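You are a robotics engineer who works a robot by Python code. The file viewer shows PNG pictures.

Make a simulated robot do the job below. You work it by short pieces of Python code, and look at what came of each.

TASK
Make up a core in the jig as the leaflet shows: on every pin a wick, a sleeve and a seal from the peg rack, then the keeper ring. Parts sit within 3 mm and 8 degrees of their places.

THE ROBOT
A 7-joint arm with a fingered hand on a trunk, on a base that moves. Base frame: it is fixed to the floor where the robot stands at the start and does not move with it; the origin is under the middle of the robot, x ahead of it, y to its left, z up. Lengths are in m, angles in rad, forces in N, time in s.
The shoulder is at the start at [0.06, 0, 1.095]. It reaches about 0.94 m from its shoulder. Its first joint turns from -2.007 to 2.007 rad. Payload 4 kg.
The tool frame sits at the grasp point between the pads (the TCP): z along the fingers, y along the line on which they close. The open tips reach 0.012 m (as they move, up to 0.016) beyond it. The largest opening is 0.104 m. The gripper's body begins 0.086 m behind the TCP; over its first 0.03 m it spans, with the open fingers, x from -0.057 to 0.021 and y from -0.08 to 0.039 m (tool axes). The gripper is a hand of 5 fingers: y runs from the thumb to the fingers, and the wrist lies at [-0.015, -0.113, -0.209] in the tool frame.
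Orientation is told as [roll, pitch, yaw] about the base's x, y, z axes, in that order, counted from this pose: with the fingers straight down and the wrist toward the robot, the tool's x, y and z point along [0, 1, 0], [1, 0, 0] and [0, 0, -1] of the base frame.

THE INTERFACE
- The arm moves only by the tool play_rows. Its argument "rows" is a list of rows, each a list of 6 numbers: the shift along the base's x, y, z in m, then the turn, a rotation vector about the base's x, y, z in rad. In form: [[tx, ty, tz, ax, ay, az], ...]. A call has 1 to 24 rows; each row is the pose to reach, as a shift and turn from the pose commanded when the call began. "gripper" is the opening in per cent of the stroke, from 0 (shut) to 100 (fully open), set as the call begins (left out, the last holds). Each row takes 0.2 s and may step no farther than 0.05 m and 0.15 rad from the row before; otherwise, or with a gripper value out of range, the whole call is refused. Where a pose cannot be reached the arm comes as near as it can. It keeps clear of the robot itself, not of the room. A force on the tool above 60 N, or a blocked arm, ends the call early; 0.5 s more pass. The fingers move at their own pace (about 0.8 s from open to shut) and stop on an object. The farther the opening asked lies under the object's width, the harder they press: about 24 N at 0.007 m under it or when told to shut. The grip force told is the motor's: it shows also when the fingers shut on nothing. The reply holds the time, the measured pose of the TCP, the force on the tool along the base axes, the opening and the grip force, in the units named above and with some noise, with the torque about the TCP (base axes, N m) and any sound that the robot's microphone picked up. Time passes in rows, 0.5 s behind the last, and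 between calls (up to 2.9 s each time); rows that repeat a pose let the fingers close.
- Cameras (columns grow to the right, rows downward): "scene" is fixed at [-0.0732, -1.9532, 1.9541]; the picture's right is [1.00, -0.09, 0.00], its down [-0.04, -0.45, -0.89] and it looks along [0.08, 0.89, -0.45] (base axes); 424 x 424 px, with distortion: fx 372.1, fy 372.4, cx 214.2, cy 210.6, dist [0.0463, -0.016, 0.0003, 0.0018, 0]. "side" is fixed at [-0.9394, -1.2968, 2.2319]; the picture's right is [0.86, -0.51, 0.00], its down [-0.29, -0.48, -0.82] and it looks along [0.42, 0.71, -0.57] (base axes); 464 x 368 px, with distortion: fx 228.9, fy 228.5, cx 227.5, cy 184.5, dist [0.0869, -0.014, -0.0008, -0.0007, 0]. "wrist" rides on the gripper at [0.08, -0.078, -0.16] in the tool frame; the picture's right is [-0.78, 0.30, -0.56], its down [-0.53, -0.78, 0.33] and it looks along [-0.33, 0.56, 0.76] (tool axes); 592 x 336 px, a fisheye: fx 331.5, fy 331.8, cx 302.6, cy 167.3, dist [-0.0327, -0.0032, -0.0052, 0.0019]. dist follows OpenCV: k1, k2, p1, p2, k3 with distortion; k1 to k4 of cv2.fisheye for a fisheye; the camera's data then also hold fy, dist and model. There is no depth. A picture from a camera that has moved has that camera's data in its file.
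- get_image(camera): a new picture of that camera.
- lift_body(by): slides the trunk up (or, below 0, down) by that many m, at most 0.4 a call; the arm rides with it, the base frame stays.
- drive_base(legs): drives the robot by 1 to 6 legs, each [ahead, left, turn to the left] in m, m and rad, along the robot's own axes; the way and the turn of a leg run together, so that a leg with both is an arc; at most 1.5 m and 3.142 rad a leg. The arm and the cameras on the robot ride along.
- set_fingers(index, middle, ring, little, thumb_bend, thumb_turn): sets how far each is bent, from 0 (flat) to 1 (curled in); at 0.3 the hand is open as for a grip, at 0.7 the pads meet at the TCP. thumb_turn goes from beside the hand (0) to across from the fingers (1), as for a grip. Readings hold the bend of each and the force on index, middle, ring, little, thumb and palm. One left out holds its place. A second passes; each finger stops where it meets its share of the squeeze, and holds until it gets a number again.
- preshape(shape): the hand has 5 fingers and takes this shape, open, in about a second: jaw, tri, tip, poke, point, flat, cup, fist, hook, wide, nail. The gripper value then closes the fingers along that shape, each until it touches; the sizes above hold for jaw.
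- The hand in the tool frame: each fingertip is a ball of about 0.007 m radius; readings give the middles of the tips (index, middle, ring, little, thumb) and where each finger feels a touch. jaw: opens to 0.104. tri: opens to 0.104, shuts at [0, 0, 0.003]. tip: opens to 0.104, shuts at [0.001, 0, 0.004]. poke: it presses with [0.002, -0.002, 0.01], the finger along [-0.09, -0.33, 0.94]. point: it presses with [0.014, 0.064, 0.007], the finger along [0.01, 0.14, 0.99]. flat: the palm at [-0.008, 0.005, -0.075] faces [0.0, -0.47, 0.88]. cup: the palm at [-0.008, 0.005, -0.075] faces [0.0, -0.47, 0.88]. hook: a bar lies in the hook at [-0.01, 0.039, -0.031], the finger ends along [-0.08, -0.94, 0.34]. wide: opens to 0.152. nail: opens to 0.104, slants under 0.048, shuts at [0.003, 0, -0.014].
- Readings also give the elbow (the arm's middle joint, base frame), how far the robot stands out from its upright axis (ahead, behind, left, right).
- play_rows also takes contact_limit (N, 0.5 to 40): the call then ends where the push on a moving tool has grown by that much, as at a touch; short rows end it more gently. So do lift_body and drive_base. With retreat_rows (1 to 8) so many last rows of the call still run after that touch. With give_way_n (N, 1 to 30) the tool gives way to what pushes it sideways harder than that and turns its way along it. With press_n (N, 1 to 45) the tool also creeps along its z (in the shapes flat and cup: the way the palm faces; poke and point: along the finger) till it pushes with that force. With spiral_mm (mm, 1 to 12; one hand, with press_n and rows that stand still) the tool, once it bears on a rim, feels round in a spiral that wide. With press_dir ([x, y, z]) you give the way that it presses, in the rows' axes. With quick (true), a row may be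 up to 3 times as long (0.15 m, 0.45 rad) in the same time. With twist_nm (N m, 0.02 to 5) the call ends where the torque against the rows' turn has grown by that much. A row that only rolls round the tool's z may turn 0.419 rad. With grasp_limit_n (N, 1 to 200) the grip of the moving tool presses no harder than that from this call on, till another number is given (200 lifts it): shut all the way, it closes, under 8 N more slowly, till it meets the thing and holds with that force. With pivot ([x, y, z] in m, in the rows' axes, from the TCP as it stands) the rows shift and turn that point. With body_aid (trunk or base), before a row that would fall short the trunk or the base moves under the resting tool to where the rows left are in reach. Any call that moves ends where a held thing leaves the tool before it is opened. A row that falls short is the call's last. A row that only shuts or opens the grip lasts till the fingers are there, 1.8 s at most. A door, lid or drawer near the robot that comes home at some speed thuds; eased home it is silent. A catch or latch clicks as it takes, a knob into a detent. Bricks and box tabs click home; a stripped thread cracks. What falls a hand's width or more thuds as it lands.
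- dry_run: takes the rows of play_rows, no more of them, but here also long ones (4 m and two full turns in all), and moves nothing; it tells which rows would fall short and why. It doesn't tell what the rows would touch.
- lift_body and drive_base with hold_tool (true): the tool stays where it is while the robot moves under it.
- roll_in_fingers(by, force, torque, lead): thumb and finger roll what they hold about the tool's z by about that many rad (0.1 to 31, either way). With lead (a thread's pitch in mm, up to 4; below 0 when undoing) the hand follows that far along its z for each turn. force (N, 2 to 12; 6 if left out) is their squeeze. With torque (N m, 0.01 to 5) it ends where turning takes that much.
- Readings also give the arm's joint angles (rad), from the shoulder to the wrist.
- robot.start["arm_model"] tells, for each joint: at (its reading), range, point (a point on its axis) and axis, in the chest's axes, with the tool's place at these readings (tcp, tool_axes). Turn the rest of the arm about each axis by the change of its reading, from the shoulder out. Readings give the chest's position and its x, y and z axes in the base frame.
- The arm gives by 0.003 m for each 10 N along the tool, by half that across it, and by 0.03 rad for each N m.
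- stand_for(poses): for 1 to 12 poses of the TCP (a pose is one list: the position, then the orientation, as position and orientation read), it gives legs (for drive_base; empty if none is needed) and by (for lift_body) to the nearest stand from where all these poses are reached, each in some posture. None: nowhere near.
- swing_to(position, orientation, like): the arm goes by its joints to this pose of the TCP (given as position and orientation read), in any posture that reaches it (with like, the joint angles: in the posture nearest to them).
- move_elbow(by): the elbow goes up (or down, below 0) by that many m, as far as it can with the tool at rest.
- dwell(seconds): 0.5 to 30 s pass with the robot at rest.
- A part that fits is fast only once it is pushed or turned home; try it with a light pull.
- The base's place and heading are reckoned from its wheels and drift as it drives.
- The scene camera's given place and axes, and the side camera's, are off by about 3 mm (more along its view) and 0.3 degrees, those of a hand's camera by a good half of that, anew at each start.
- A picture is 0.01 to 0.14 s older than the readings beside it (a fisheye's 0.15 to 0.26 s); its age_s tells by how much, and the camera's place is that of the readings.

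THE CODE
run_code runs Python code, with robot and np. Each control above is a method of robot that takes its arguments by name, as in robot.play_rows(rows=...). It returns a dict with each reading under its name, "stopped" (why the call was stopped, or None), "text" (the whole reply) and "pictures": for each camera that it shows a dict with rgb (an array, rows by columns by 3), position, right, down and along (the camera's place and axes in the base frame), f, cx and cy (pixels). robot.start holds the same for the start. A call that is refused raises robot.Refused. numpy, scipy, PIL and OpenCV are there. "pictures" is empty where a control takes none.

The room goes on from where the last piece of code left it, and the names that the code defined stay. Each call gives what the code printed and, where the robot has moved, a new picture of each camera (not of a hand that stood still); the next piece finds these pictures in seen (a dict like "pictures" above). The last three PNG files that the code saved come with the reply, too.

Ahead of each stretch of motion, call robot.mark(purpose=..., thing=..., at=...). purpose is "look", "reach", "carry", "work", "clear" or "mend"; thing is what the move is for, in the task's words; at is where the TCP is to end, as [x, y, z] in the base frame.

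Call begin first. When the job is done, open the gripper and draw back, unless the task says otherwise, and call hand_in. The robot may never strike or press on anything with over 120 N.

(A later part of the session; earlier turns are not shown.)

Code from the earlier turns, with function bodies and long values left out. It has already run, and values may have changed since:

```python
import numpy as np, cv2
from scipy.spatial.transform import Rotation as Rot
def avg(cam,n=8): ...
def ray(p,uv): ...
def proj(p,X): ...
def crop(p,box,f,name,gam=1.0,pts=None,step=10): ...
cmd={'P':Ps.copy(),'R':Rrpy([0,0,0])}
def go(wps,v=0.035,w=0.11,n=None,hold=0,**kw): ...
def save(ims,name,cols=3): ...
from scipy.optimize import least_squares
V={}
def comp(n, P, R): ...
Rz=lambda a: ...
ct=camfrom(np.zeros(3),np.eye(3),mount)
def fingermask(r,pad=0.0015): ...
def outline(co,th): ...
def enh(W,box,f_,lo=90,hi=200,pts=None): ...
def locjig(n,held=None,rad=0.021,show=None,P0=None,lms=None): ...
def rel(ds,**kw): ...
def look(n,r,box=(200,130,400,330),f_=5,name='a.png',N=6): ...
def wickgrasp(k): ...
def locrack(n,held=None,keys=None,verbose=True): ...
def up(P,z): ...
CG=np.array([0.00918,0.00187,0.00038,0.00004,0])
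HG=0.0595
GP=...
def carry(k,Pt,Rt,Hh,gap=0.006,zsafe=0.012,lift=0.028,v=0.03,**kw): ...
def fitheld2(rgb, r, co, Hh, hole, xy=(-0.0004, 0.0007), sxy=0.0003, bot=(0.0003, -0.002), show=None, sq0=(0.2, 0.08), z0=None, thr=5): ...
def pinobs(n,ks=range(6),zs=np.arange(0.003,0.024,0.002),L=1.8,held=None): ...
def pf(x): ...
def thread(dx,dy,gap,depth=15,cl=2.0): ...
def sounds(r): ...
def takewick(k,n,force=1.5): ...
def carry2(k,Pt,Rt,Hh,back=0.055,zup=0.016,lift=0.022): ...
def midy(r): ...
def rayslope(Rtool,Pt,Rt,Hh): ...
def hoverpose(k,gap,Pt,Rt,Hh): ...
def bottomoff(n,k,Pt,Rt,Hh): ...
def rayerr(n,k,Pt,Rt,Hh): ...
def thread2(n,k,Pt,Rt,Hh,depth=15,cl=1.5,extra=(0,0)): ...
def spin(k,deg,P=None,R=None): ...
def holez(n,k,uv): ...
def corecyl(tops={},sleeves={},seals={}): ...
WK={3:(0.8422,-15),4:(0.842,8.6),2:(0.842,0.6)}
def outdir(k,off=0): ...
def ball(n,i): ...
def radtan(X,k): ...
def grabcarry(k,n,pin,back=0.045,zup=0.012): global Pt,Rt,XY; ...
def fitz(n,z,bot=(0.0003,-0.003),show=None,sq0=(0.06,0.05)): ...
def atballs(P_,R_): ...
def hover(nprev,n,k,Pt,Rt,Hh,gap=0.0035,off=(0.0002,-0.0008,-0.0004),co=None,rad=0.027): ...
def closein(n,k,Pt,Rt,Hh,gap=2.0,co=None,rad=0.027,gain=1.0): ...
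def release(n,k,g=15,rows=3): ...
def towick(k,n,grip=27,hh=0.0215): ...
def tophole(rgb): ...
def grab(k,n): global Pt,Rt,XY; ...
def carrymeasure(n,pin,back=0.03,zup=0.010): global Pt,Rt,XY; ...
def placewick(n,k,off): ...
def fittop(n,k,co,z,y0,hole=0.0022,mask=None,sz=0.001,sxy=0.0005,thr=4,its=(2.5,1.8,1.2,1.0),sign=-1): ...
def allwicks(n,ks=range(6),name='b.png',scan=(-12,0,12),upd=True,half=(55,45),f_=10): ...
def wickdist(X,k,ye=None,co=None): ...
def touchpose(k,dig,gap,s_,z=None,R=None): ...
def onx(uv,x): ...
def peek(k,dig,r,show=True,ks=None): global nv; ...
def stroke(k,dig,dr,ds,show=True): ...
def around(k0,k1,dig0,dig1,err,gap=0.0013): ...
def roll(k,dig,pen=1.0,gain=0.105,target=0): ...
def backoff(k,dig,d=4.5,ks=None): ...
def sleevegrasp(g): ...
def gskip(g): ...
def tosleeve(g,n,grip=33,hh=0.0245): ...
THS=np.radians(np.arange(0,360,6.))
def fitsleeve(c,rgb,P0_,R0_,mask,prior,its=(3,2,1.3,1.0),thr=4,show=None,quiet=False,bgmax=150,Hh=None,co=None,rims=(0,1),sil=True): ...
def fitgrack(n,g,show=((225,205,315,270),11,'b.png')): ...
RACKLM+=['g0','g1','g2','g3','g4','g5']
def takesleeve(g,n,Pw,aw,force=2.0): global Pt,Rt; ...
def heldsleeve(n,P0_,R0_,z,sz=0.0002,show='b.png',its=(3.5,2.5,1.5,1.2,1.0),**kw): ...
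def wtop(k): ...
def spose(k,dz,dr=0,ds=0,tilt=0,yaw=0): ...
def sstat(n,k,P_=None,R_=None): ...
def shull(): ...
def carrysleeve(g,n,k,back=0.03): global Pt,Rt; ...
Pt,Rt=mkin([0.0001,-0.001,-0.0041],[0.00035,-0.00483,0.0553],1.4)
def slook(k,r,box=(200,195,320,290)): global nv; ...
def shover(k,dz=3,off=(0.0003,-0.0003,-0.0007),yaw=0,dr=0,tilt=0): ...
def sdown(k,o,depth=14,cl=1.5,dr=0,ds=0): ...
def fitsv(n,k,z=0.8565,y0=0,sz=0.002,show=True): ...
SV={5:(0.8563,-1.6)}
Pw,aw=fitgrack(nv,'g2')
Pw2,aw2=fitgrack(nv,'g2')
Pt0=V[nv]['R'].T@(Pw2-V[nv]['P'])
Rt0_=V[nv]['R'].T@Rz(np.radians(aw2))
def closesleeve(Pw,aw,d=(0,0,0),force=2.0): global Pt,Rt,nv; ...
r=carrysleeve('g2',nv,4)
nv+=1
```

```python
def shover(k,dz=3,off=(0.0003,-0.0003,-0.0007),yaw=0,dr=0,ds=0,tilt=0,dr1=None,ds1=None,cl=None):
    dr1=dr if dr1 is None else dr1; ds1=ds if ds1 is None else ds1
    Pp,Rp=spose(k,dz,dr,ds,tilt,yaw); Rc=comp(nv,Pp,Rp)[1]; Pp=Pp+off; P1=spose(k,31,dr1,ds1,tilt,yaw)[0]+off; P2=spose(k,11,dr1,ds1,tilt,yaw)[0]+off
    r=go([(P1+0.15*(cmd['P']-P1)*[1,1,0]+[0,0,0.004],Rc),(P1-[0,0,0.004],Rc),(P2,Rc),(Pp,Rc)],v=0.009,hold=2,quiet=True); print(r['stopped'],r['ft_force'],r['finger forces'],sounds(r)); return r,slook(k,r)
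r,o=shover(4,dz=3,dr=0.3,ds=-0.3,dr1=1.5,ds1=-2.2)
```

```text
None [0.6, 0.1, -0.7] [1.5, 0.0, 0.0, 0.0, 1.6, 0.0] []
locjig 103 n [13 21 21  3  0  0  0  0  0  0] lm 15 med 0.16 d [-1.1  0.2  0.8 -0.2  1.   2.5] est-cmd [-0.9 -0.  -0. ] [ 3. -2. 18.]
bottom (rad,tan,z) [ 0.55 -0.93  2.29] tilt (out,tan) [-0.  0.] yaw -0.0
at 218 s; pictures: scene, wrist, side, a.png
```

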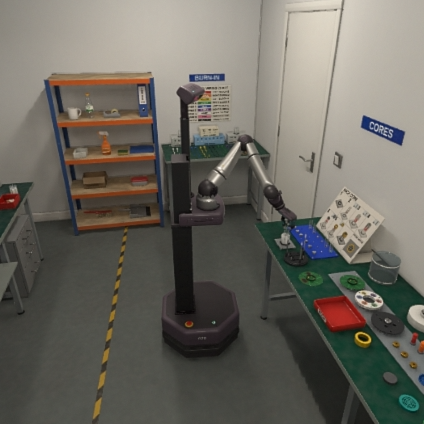

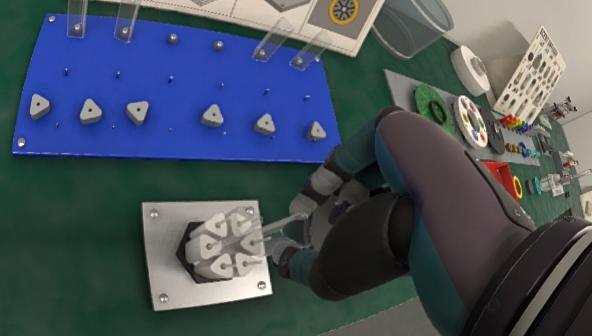

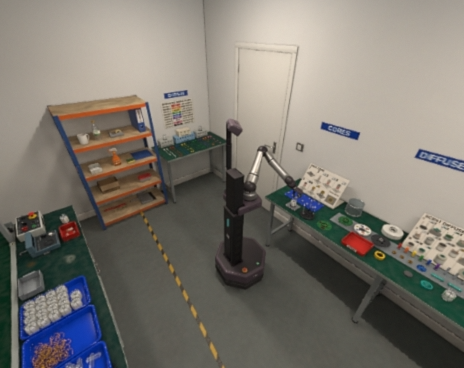

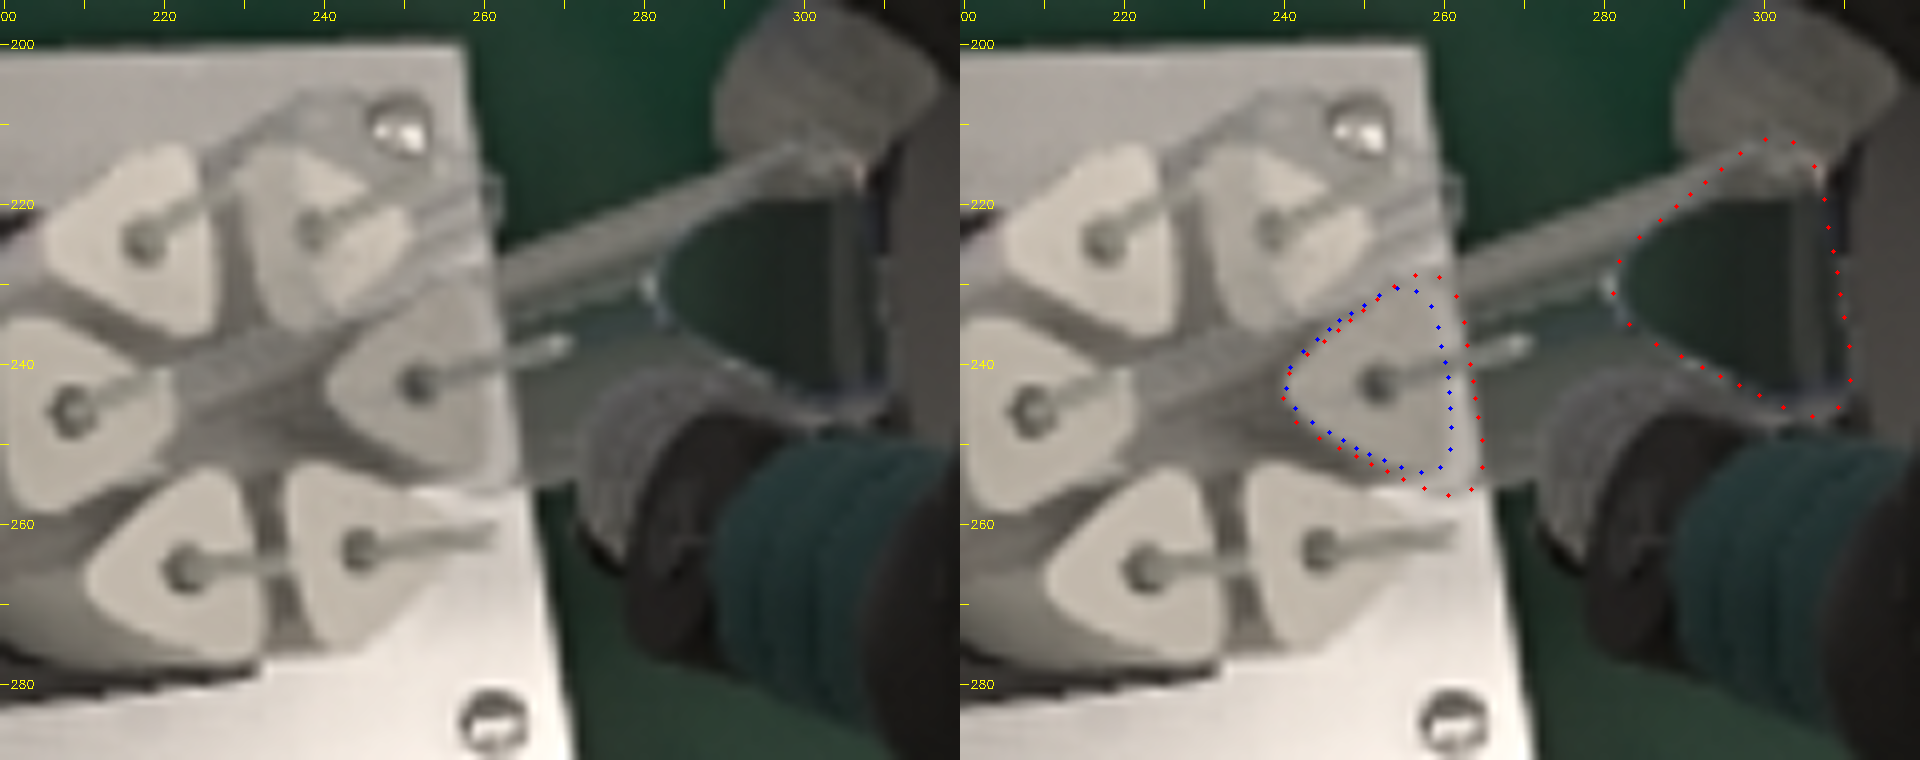

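```python
r,o=sdown(4,o,depth=14,cl=1.3)
```

```text
None [0.6, -0.6, -0.3] [-0.03, -0.13, 0.33] [1.0, 0.1, 0.0, 0.0, 1.0, 0.0] []
locjig 104 n [14 21 21  1  0  0  0  0  0  0] lm 15 med 0.13 d [-0.2  0.4 -0.3  1.5  1.4  0.2] est-cmd [-0.3  0.3 -0.7] [ 5. -1. 17.]
bottom (rad,tan,z) [ -0.34   0.62 -14.68] tilt (out,tan) [0.1 0. ] yaw -0.1
at 220 s; pictures: scene, wrist, side, a.png
```

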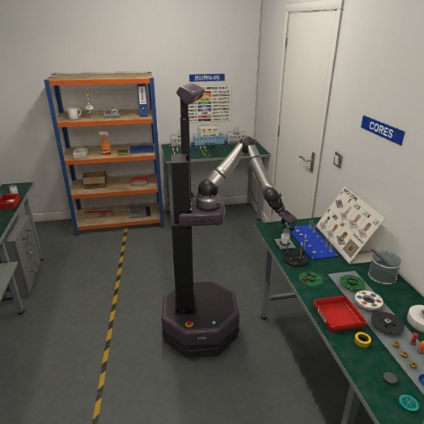

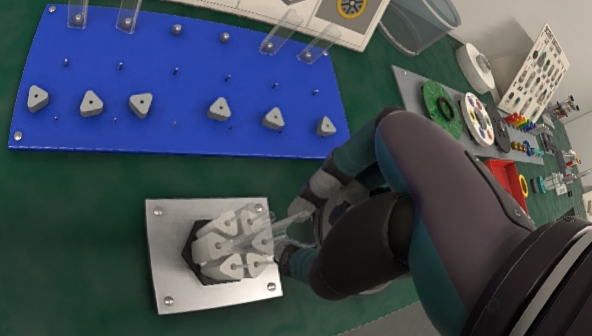

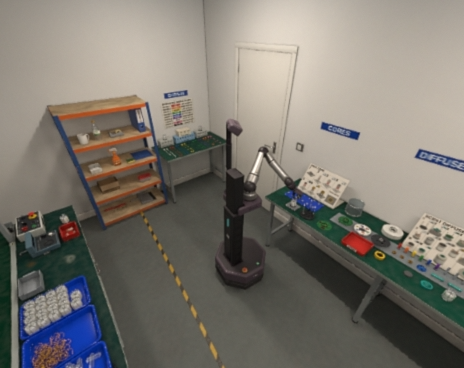

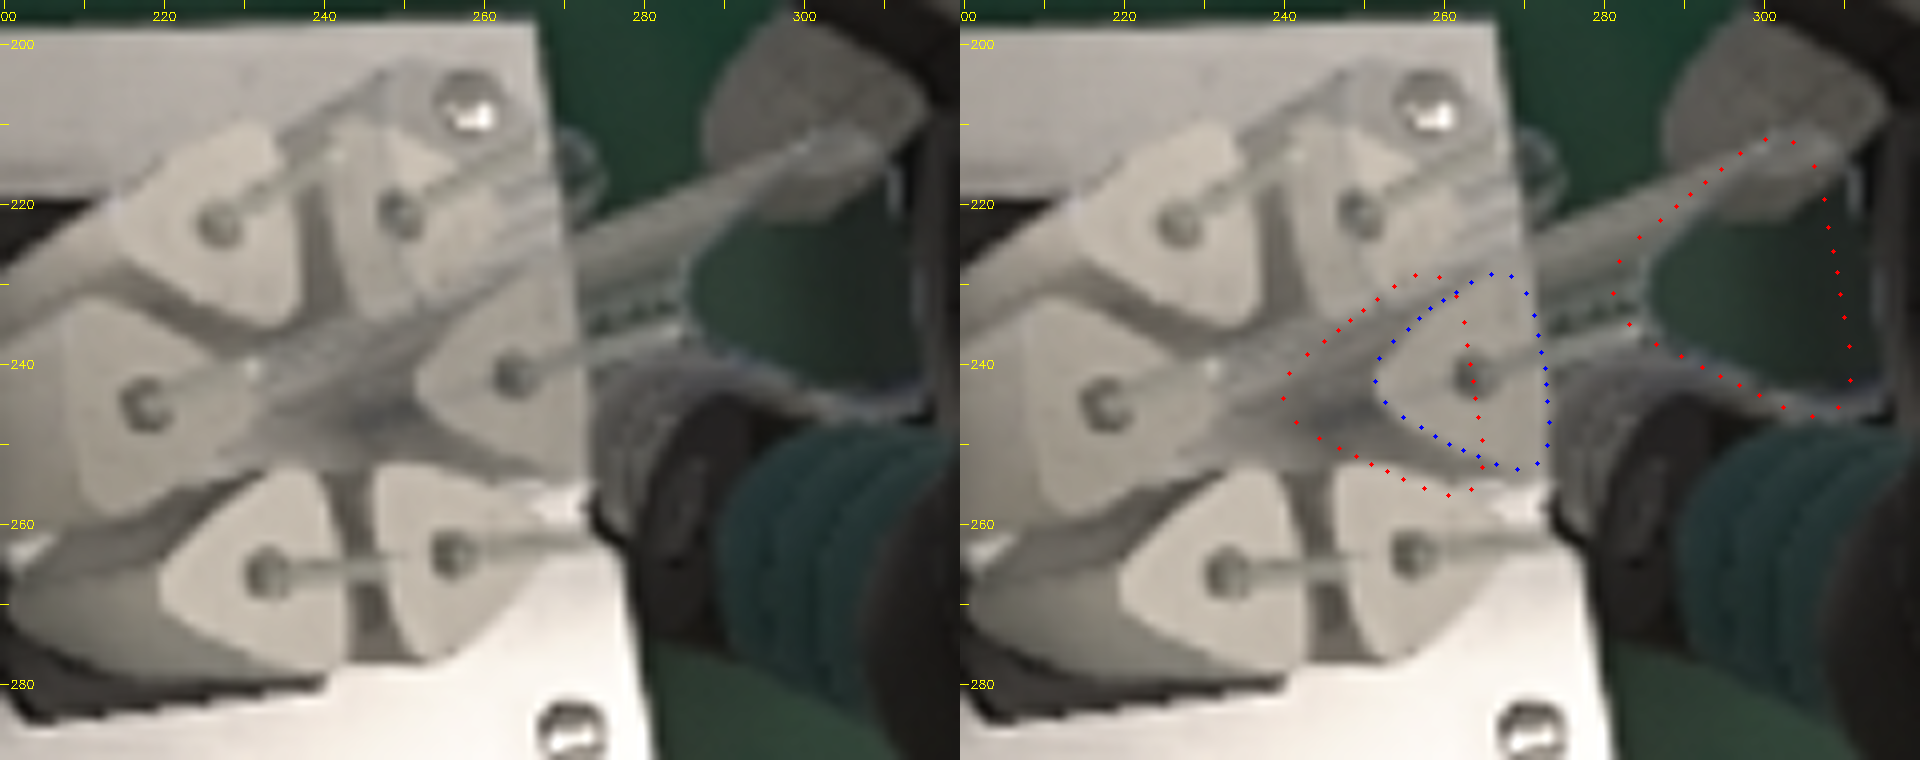

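```python
Pn,Rn=heldsleeve(nv,Pt+0.005*Rt[:,2],Rt,Pt[2]-0.005,sz=0.003,rims=(0,),sil=False); sstat(nv,4,Pn,Rn); print(r['fingertips'][0],r['fingertips'][4],r['opening'])
crop(enh(V[nv]['W']['rgb']) if False else V[nv]['W']['rgb'],(225,200,325,270),14,'a.png')
```

```text
sleeve n [35  0  0] med 0.21 bias 0.0 sd [ 1.41  1.47  2.9  37.83 25.01 19.87]
held top [  7.61 -11.41 -22.05] bottom [ 10.87 -14.54  37.28] yaw 6.2 at balls [  9.02 -12.76]
bottom (rad,tan,z) [-15.66  -3.42   4.48] tilt (out,tan) [5.  1.5] yaw 3.4
[0.0008, 0.011, 0.0037] [0.0002, -0.017, 0.002] 0.0152
at 220 s; pictures: b.png, a.png
```

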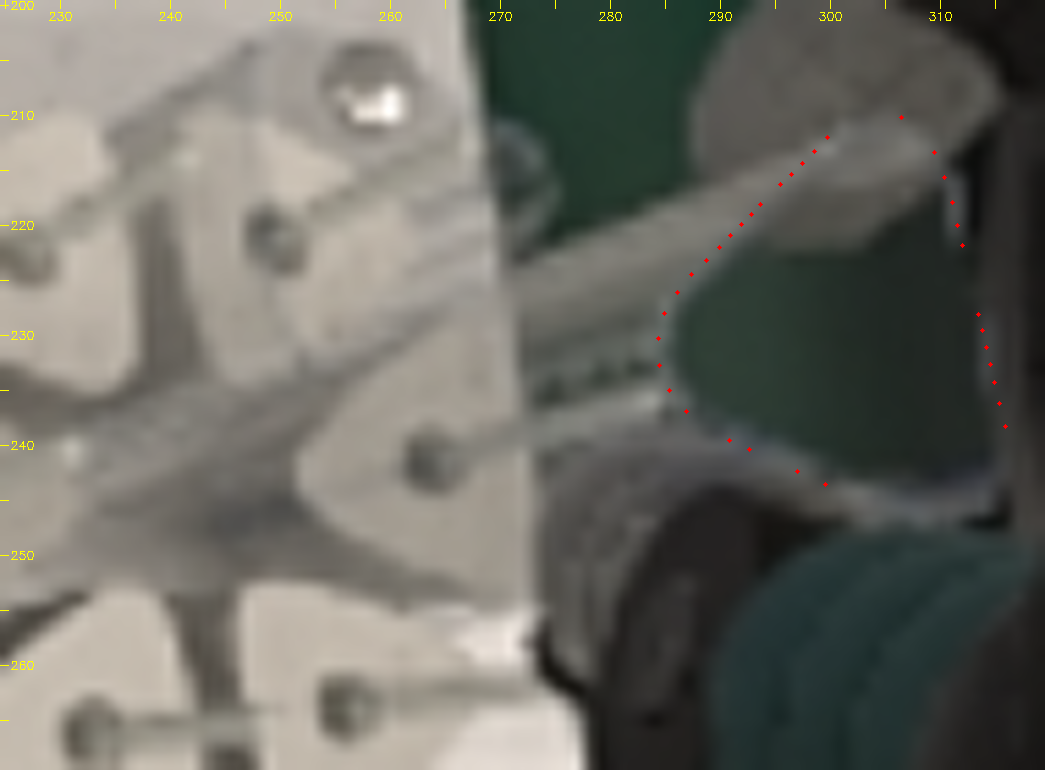

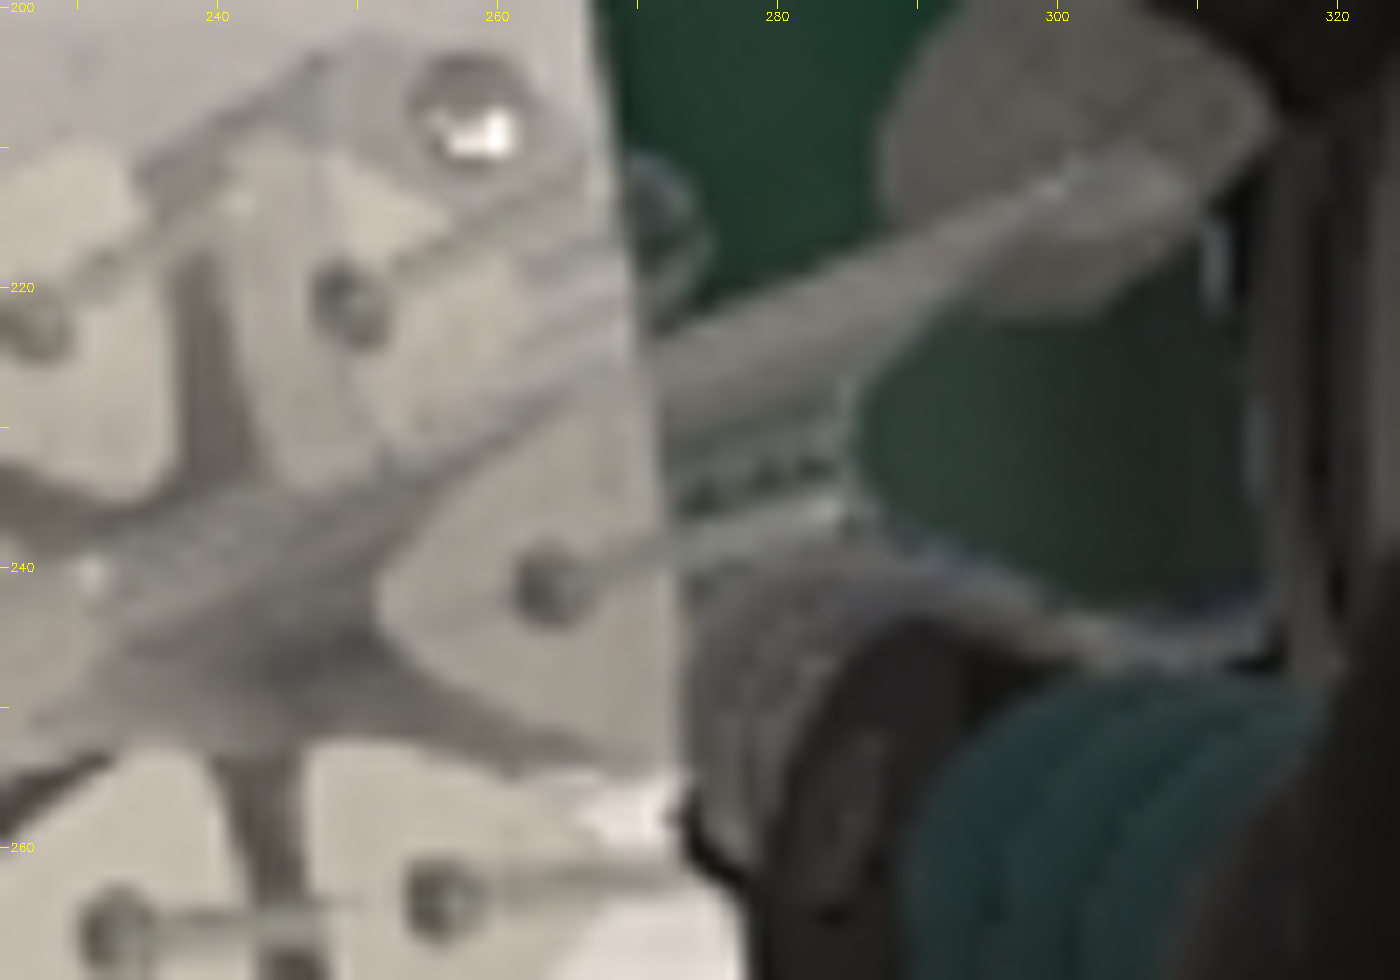

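```python
W=avg('wrist',12); V[nv]['W']=W
ims=[]
for slip in (3,6,10,14.7):
    z=Pt[2]-slip*1e-3
    Rw,Pw_=V[nv]['R'],V[nv]['P']
    def pr(P_,R_):
        b=Pw_+Rw@(P_-HG*R_[:,2])-wtop(4); return [(P_[2]-z)/0.0001,b[0]/0.0007,b[1]/0.0007]
    # start on the ray through the seen rim centre
    u0=proj(ct,Pt)[0]+[4.3,-0.7]; d_=ray(ct,u0) if False else None
    best=least_squares(lambda x:proj(ct,np.r_[x,z])[0]-u0,Pt[:2],x_scale=1e-3).x; P0_=np.r_[best,z]
    bt=Rw.T@(wtop(4)-Pw_); ax=P0_-np.r_[bt[:2],z+HG]; ax/=np.linalg.norm(ax)
    R0_=Rot.align_vectors([ax],[Rt[:,2]])[0].as_matrix()@Rt
    P_,R_=fitsleeve(ct,W['rgb'],P0_,R0_,fingermask(r,0.0006),pr,its=(2.5,1.5,1.2),rims=(0,),sil=True)
    print(slip,'top',np.round(P_*1e3,2),'balls',np.round(atballs(P_,R_)*1e3,2),'yaw',round(np.degrees(np.arctan2(R_[0,0],R_[1,0])),1)); sstat(nv,4,P_,R_)
    p_=outline(CG,THS)[0]; ims.append(crop(W['rgb'],(235,200,325,265),10,None,pts=np.vstack([proj(ct,p_@R_.T+P_),proj(ct,p_@R_.T+P_-HG*R_[:,2])])))
save(ims,'a.png',cols=2)
g_=W['rgb'].astype(float); a_=np.clip((g_-120)*2.8,0,255).astype(np.uint8); b_=np.clip((g_-25)*2.2,0,255).astype(np.uint8)
save([crop(a_,(235,200,325,265),10,None),crop(b_,(235,200,325,265),10,None),crop(np.clip((V[nv-1]['W']['rgb'].astype(float)-120)*2.8,0,255).astype(np.uint8),(225,200,315,265),10,None),crop(np.clip((V[nv-1]['W']['rgb'].astype(float)-25)*2.2,0,255).astype(np.uint8),(235,200,325,265),10,None)],'b.png',cols=2)
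```

```text
sleeve n [36  0  8] med 0.22 bias 0.0 sd [ 0.09  0.13  0.11 12.08 12.07 14.57]
3 top [-0.12 -3.53 -6.33] balls [-0.8  -3.03] yaw 7.9
bottom (rad,tan,z) [  4.38   0.01 -11.49] tilt (out,tan) [-4.1  0.3] yaw 5.2
sleeve n [35  0  8] med 0.21 bias -0.08 sd [ 0.09  0.12  0.1  11.3  11.67 14.35]
6 top [ 1.33 -5.15 -9.32] balls [ 0.68 -4.67] yaw 7.2
bottom (rad,tan,z) [ 1.01 -0.59 -8.55] tilt (out,tan) [-2.9  0.4] yaw 4.4
sleeve n [33  0  8] med 0.19 bias -0.13 sd [ 0.09  0.12  0.1  10.05  8.86 14.35]
10 top [  3.42  -7.37 -13.29] balls [ 2.14 -6.39] yaw 8.5
bottom (rad,tan,z) [-0.02 -1.05 -4.41] tilt (out,tan) [-4.7  0.2] yaw 5.7
sleeve n [29  0  7] med 0.18 bias -0.14 sd [ 0.09  0.17  0.11 19.99 18.29 14.95]
14.7 top [  5.72  -9.91 -17.97] balls [ 4.3  -8.95] yaw 8.5
bottom (rad,tan,z) [-4.16 -2.24  0.26] tilt (out,tan) [-3.8  0.5] yaw 5.7
at 220 s; pictures: a.png, b.png
```

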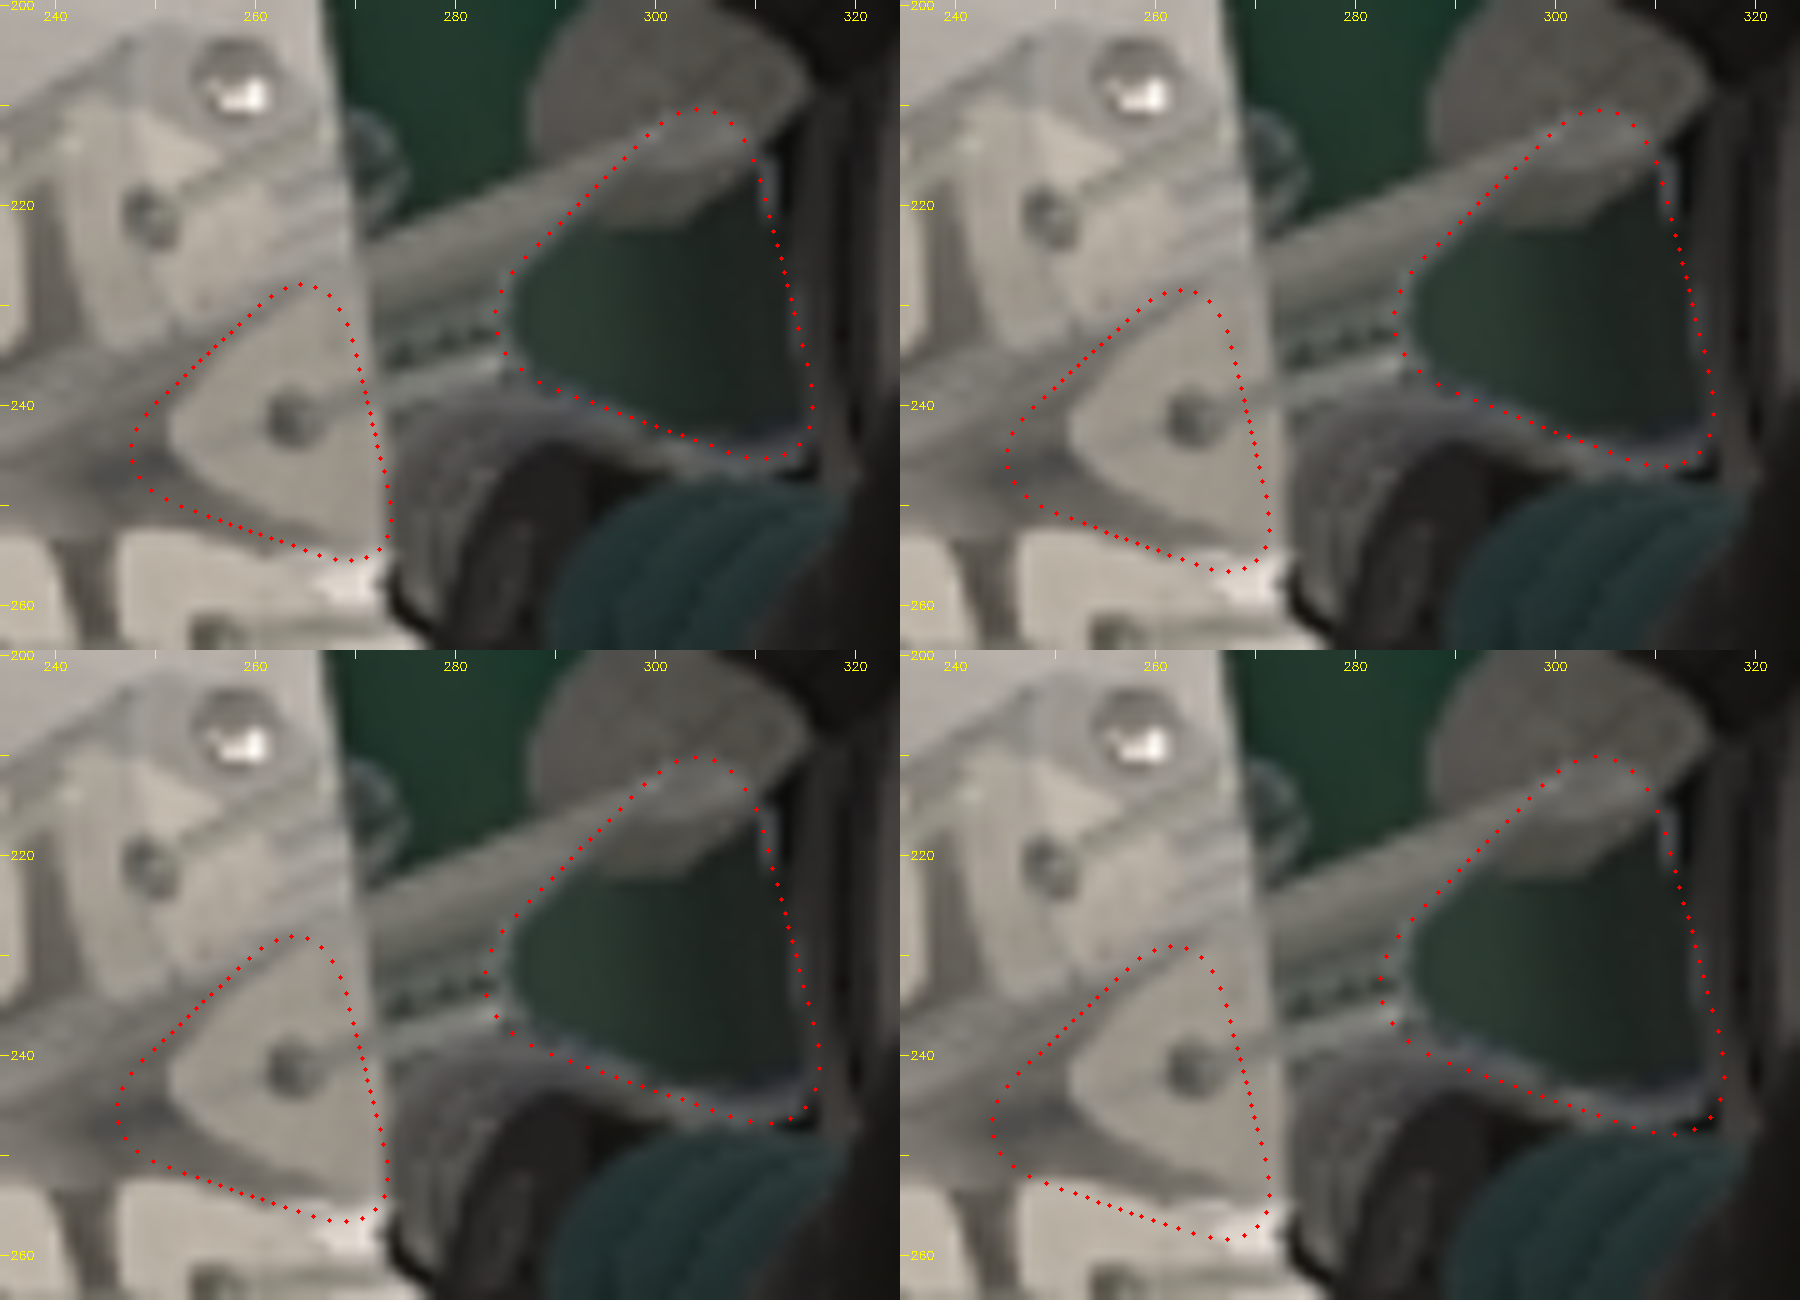

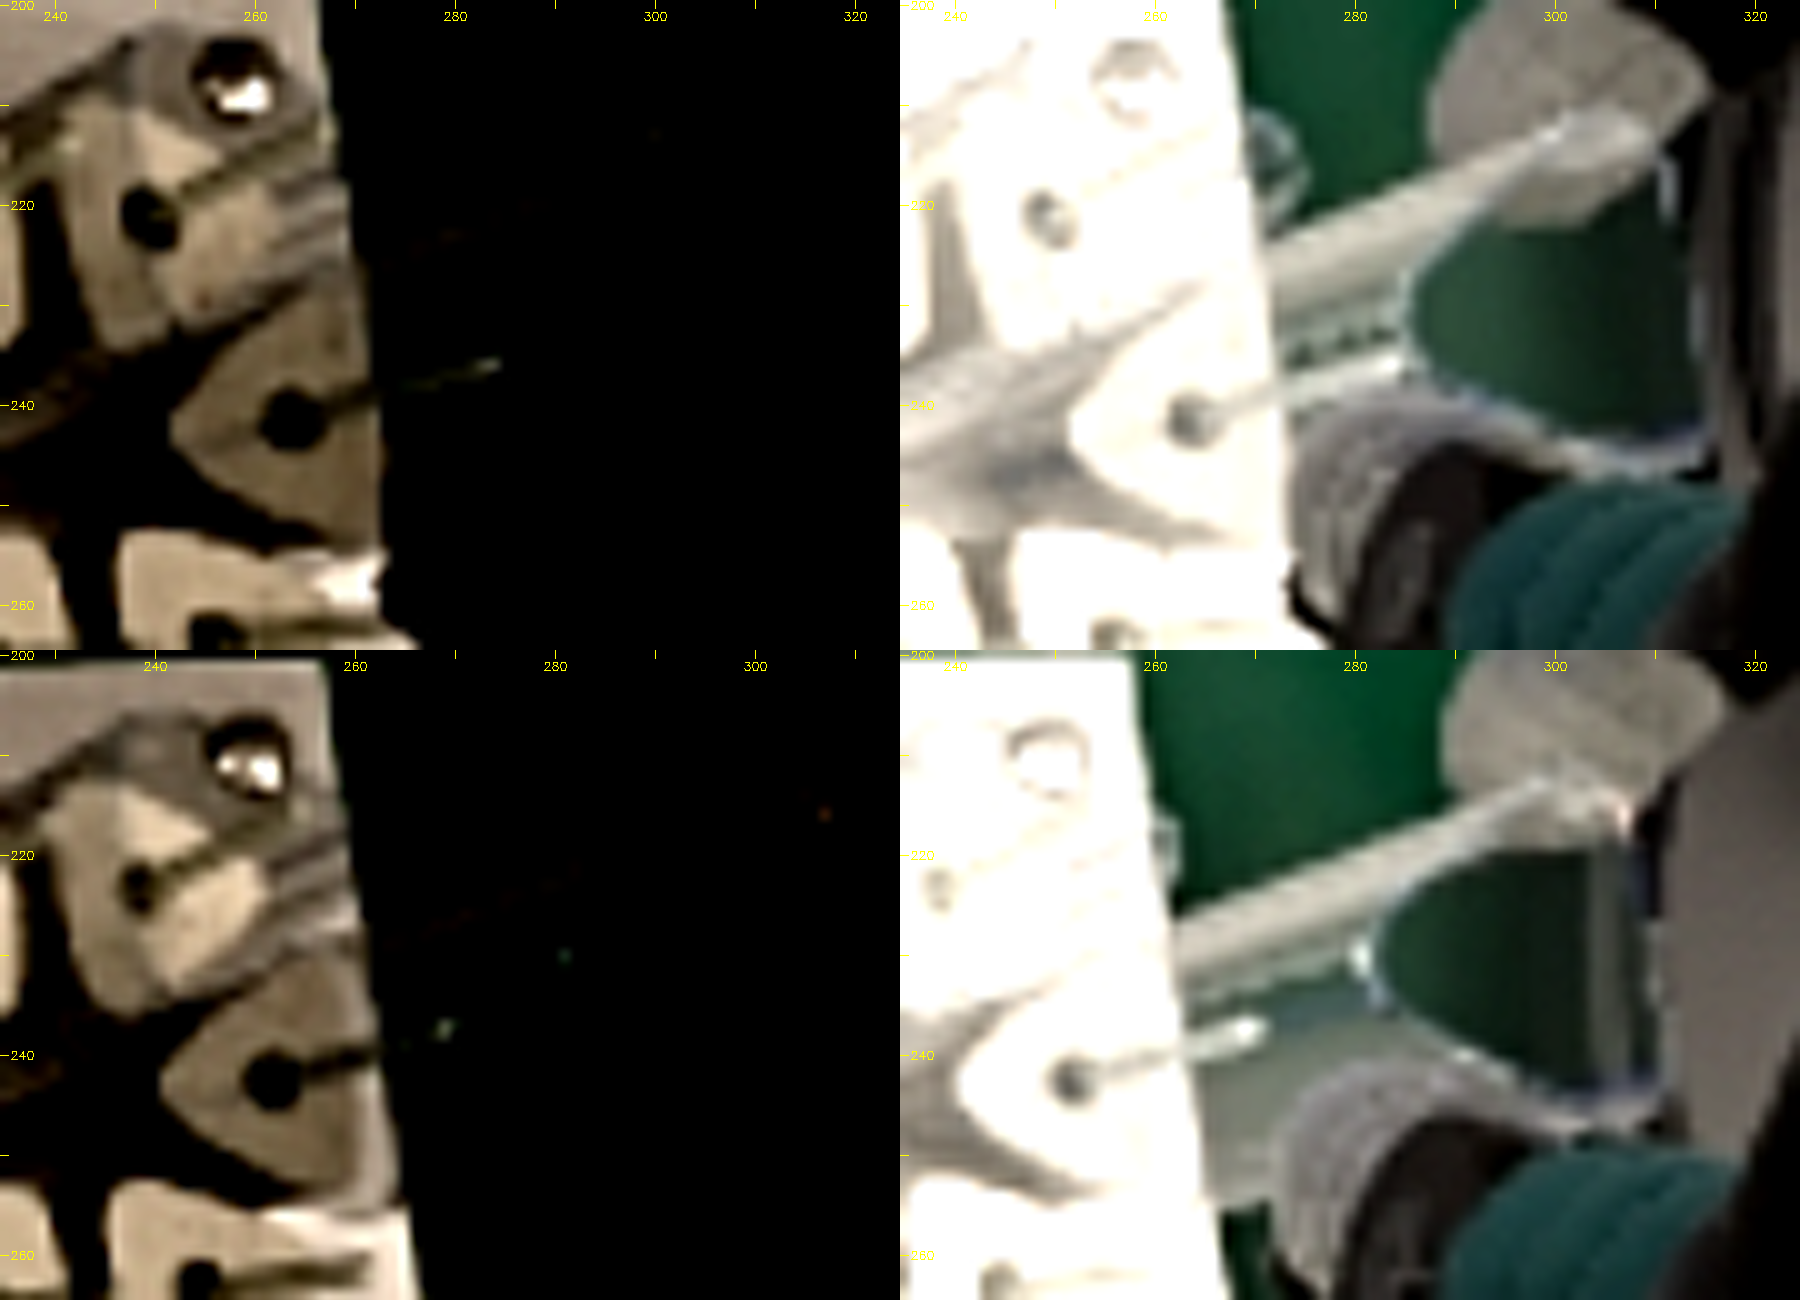

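```python
def letgo(k,grip=33):
    global nv
    robot.mark(purpose='clear',thing='sleeve',at=[float(x) for x in cmd['P']])
    r=rel([(0,0,0)]*2,gripper=grip,quiet=True); print(r['stopped'],r['opening'],r['finger forces'],sounds(r))
    nv+=1; look(nv,r,box=(200,185,330,290),f_=9); locjig(nv,rad=0.028); return r
r=letgo(4)
try: print(fitsv(nv,4))
except Exception as e: print(e)
allwicks(nv)
```

```text
None 0.0337 [0.0, 0.1, 0.1, 0.1, 0.0, 0.1] []
locjig 105 n [14 21 19  0  0  0  0  0  0  0] lm 15 med 0.15 d [-0.3  0.3 -0.5  1.1  0.   0.9] est-cmd [-0.4  0.4 -0.9] [ 4. -2. 17.]
sleeve n [22  0  0] med 0.19 bias 0.0 sd [ 0.23  0.42  0.74  2.    2.   21.53]
sleeve 4 z 0.8561 off rad,tan [ 0.05 -1.05] yaw 0.2
(np.float64(0.8560691658736685), np.float64(0.17891781300701837))
wick 0 yaw 0.5 +- 0.6 d [-0.4 -0.4 -0.1] n 62 med 0.11
wick 1 yaw -1.7 +- 0.7 d [-0.2 -0.2  0.7] n 62 med 0.18
wick 2 yaw 1.9 +- 0.6 d [-0.  -0.1  0.3] n 62 med 0.14
wick 3 yaw 4.3 +- 0.9 d [-0.1 -0.1 -0. ] n 34 med 0.14
wick 4 yaw 4.1 +- 0.7 d [-0.3 -0.1  0.5] n 56 med 0.13
wick 5 yaw 1.8 +- 1.0 d [-0.5 -0.1 -0. ] n 52 med 0.14
at 222 s; pictures: scene, wrist, side, a.png, b.png
```

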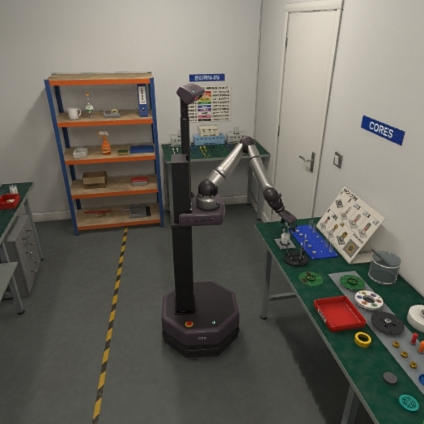

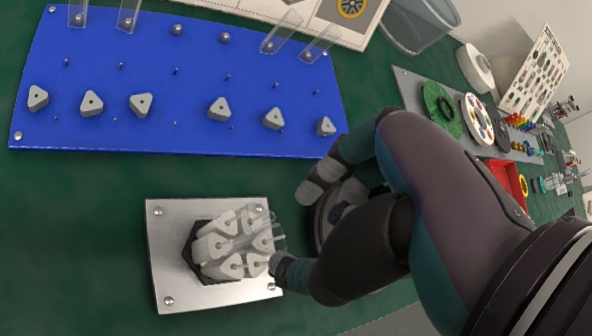

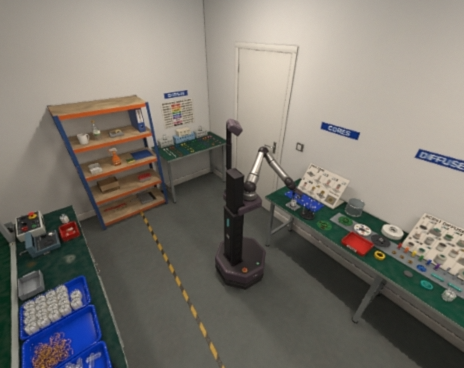

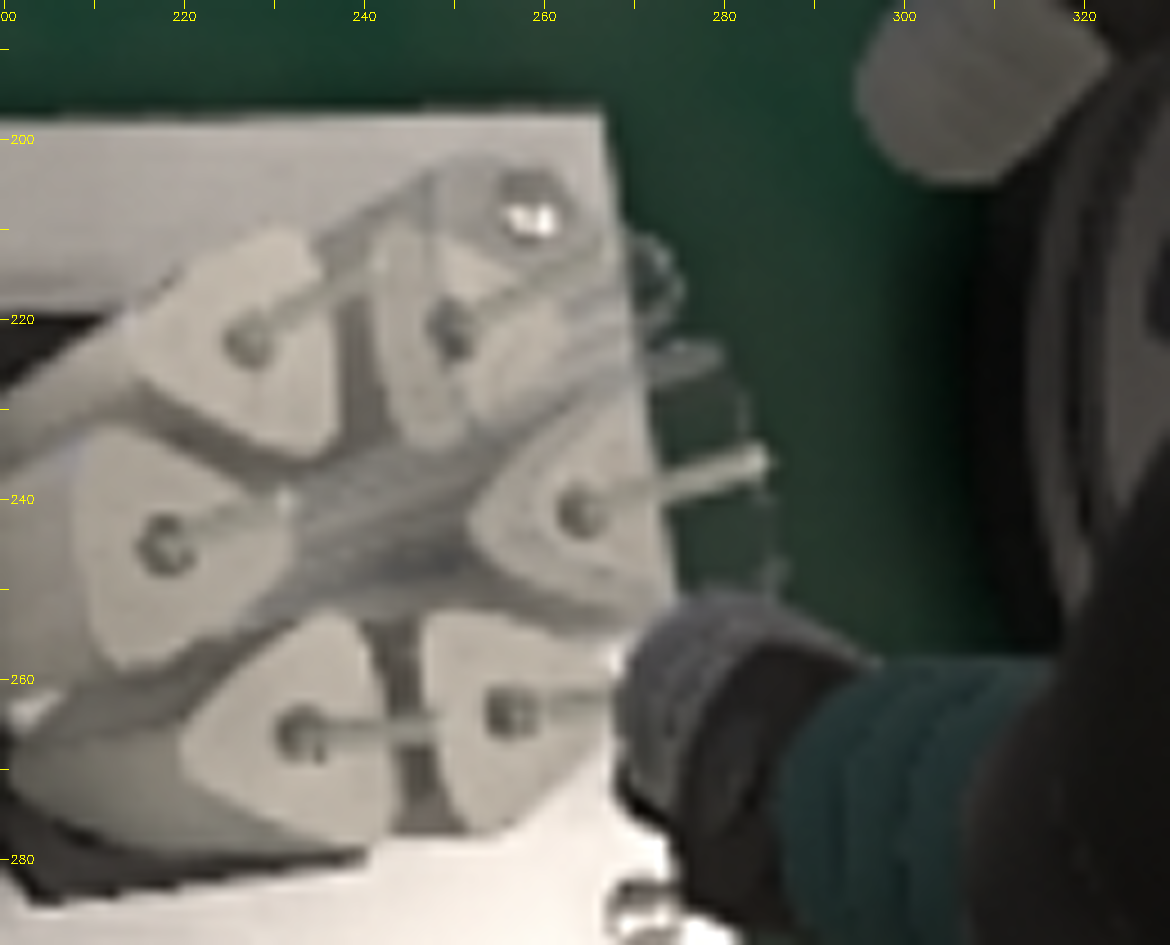

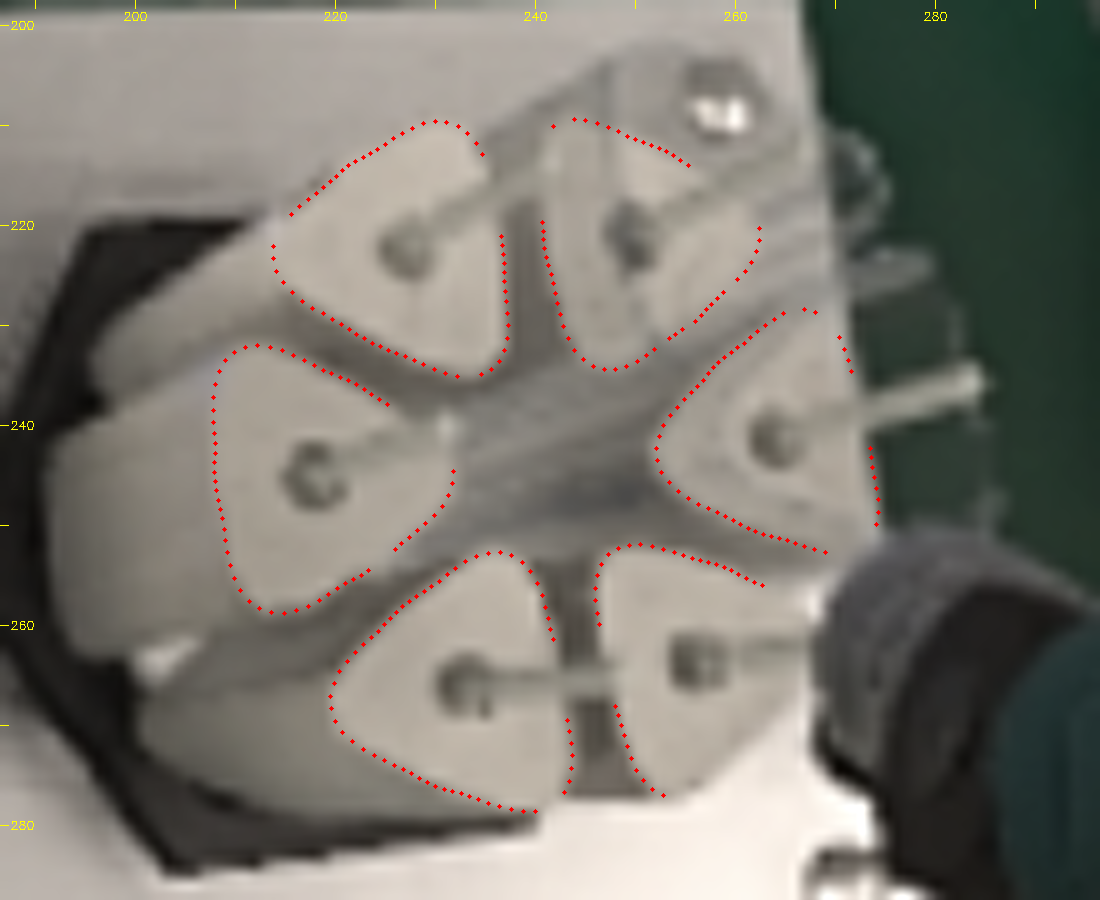

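```python
SV[4]=(0.8562,0.2); WK[4]=(0.8423,4.0); WK[1]=(0.8423,-2.3); WK[2]=(0.8423,2.2); WK[3]=(0.8423,4.0); corecyl(WK,SV); PtS=np.array([0.0001,-0.0024,-0.002])
if 'g2' in RACKLM: pass
def fetch(g):
    global nv,Pw2,aw2
    nv+=1; r=tosleeve(g,nv)
    if r is None: return None
    Pw,aw=fitgrack(nv,g,show=None)
    if np.linalg.norm(Pw[:2]-GP[g][0])>0.003 or abs(aw-GP[g][1])>5: print('CHECK'); return None
    r=takesleeve(g,nv,Pw,aw)
    nv+=1; look(nv,r,name=None); locrack(nv); Pw2,aw2=fitgrack(nv,g)
    Pt0=V[nv]['R'].T@(Pw2-V[nv]['P']); Rt0_=V[nv]['R'].T@Rz(np.radians(aw2)); print('in tool',np.round(Pt0*1e3,2),np.round(np.degrees(np.arctan2(Rt0_[0,0],Rt0_[1,0])),1),r['fingertips'][0],r['fingertips'][4]); return Pt0
Pt0=fetch('g1')
```

```text
(5.0, 'pin3', 't1', 0, 46)
every row is in reach
None tip 0.0337 [[0.0002, 0.0252, 0.004], [-0.0088, -0.0033, -0.0474], [-0.0242, -0.0066, -0.0547], [-0.0365, -0.0087, -0.0616], [-0.0001, -0.0253, 0.0027]] []
loc 106 [-0.7  0.7 -1.5 -0.8  0.7  6. ] {'rBL': [-0.0, 0.3], 'g1': [-0.1, -0.3]} sd [0.32 0.27 0.6  2.96 2.98 2.92]
bad ['g0'] est-cmd [-0.4 -0.2 -1.1] [ 2.  2. 17.]
sleeve n [46 32 26] med 0.12 bias -0.48 sd [0.06 0.1  0.12 2.04 1.39 7.7 ]
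g1 d [0.61 1.  ] ang -15.2 was -16.7
None [0.1, 0.0, 0.0, 0.0, 0.1, 0.0]
loc 107 [ 0.5  1.  -1.3 -2.1  0.3  2.3] {'rBL': [0.2, 1.0], 'g0': [-0.5, -1.0], 'g1': [0.1, -0.0]} sd [0.26 0.24 0.6  3.18 2.97 2.84]
bad [] est-cmd [ 0.6  2.3 -2.2] [ 2. -6. 17.]
sleeve n [42 36 20] med 0.15 bias -0.41 sd [0.06 0.1  0.11 2.14 1.39 7.99]
g1 d [0.21 0.49] ang -15.6 was -15.181219976535349
in tool [-1.83 -2.64 -3.18] -0.4 [0.0002, 0.0252, 0.004] [-0.0001, -0.0253, 0.0027]
at 226 s; pictures: scene, wrist, side, a.png, b.png
```

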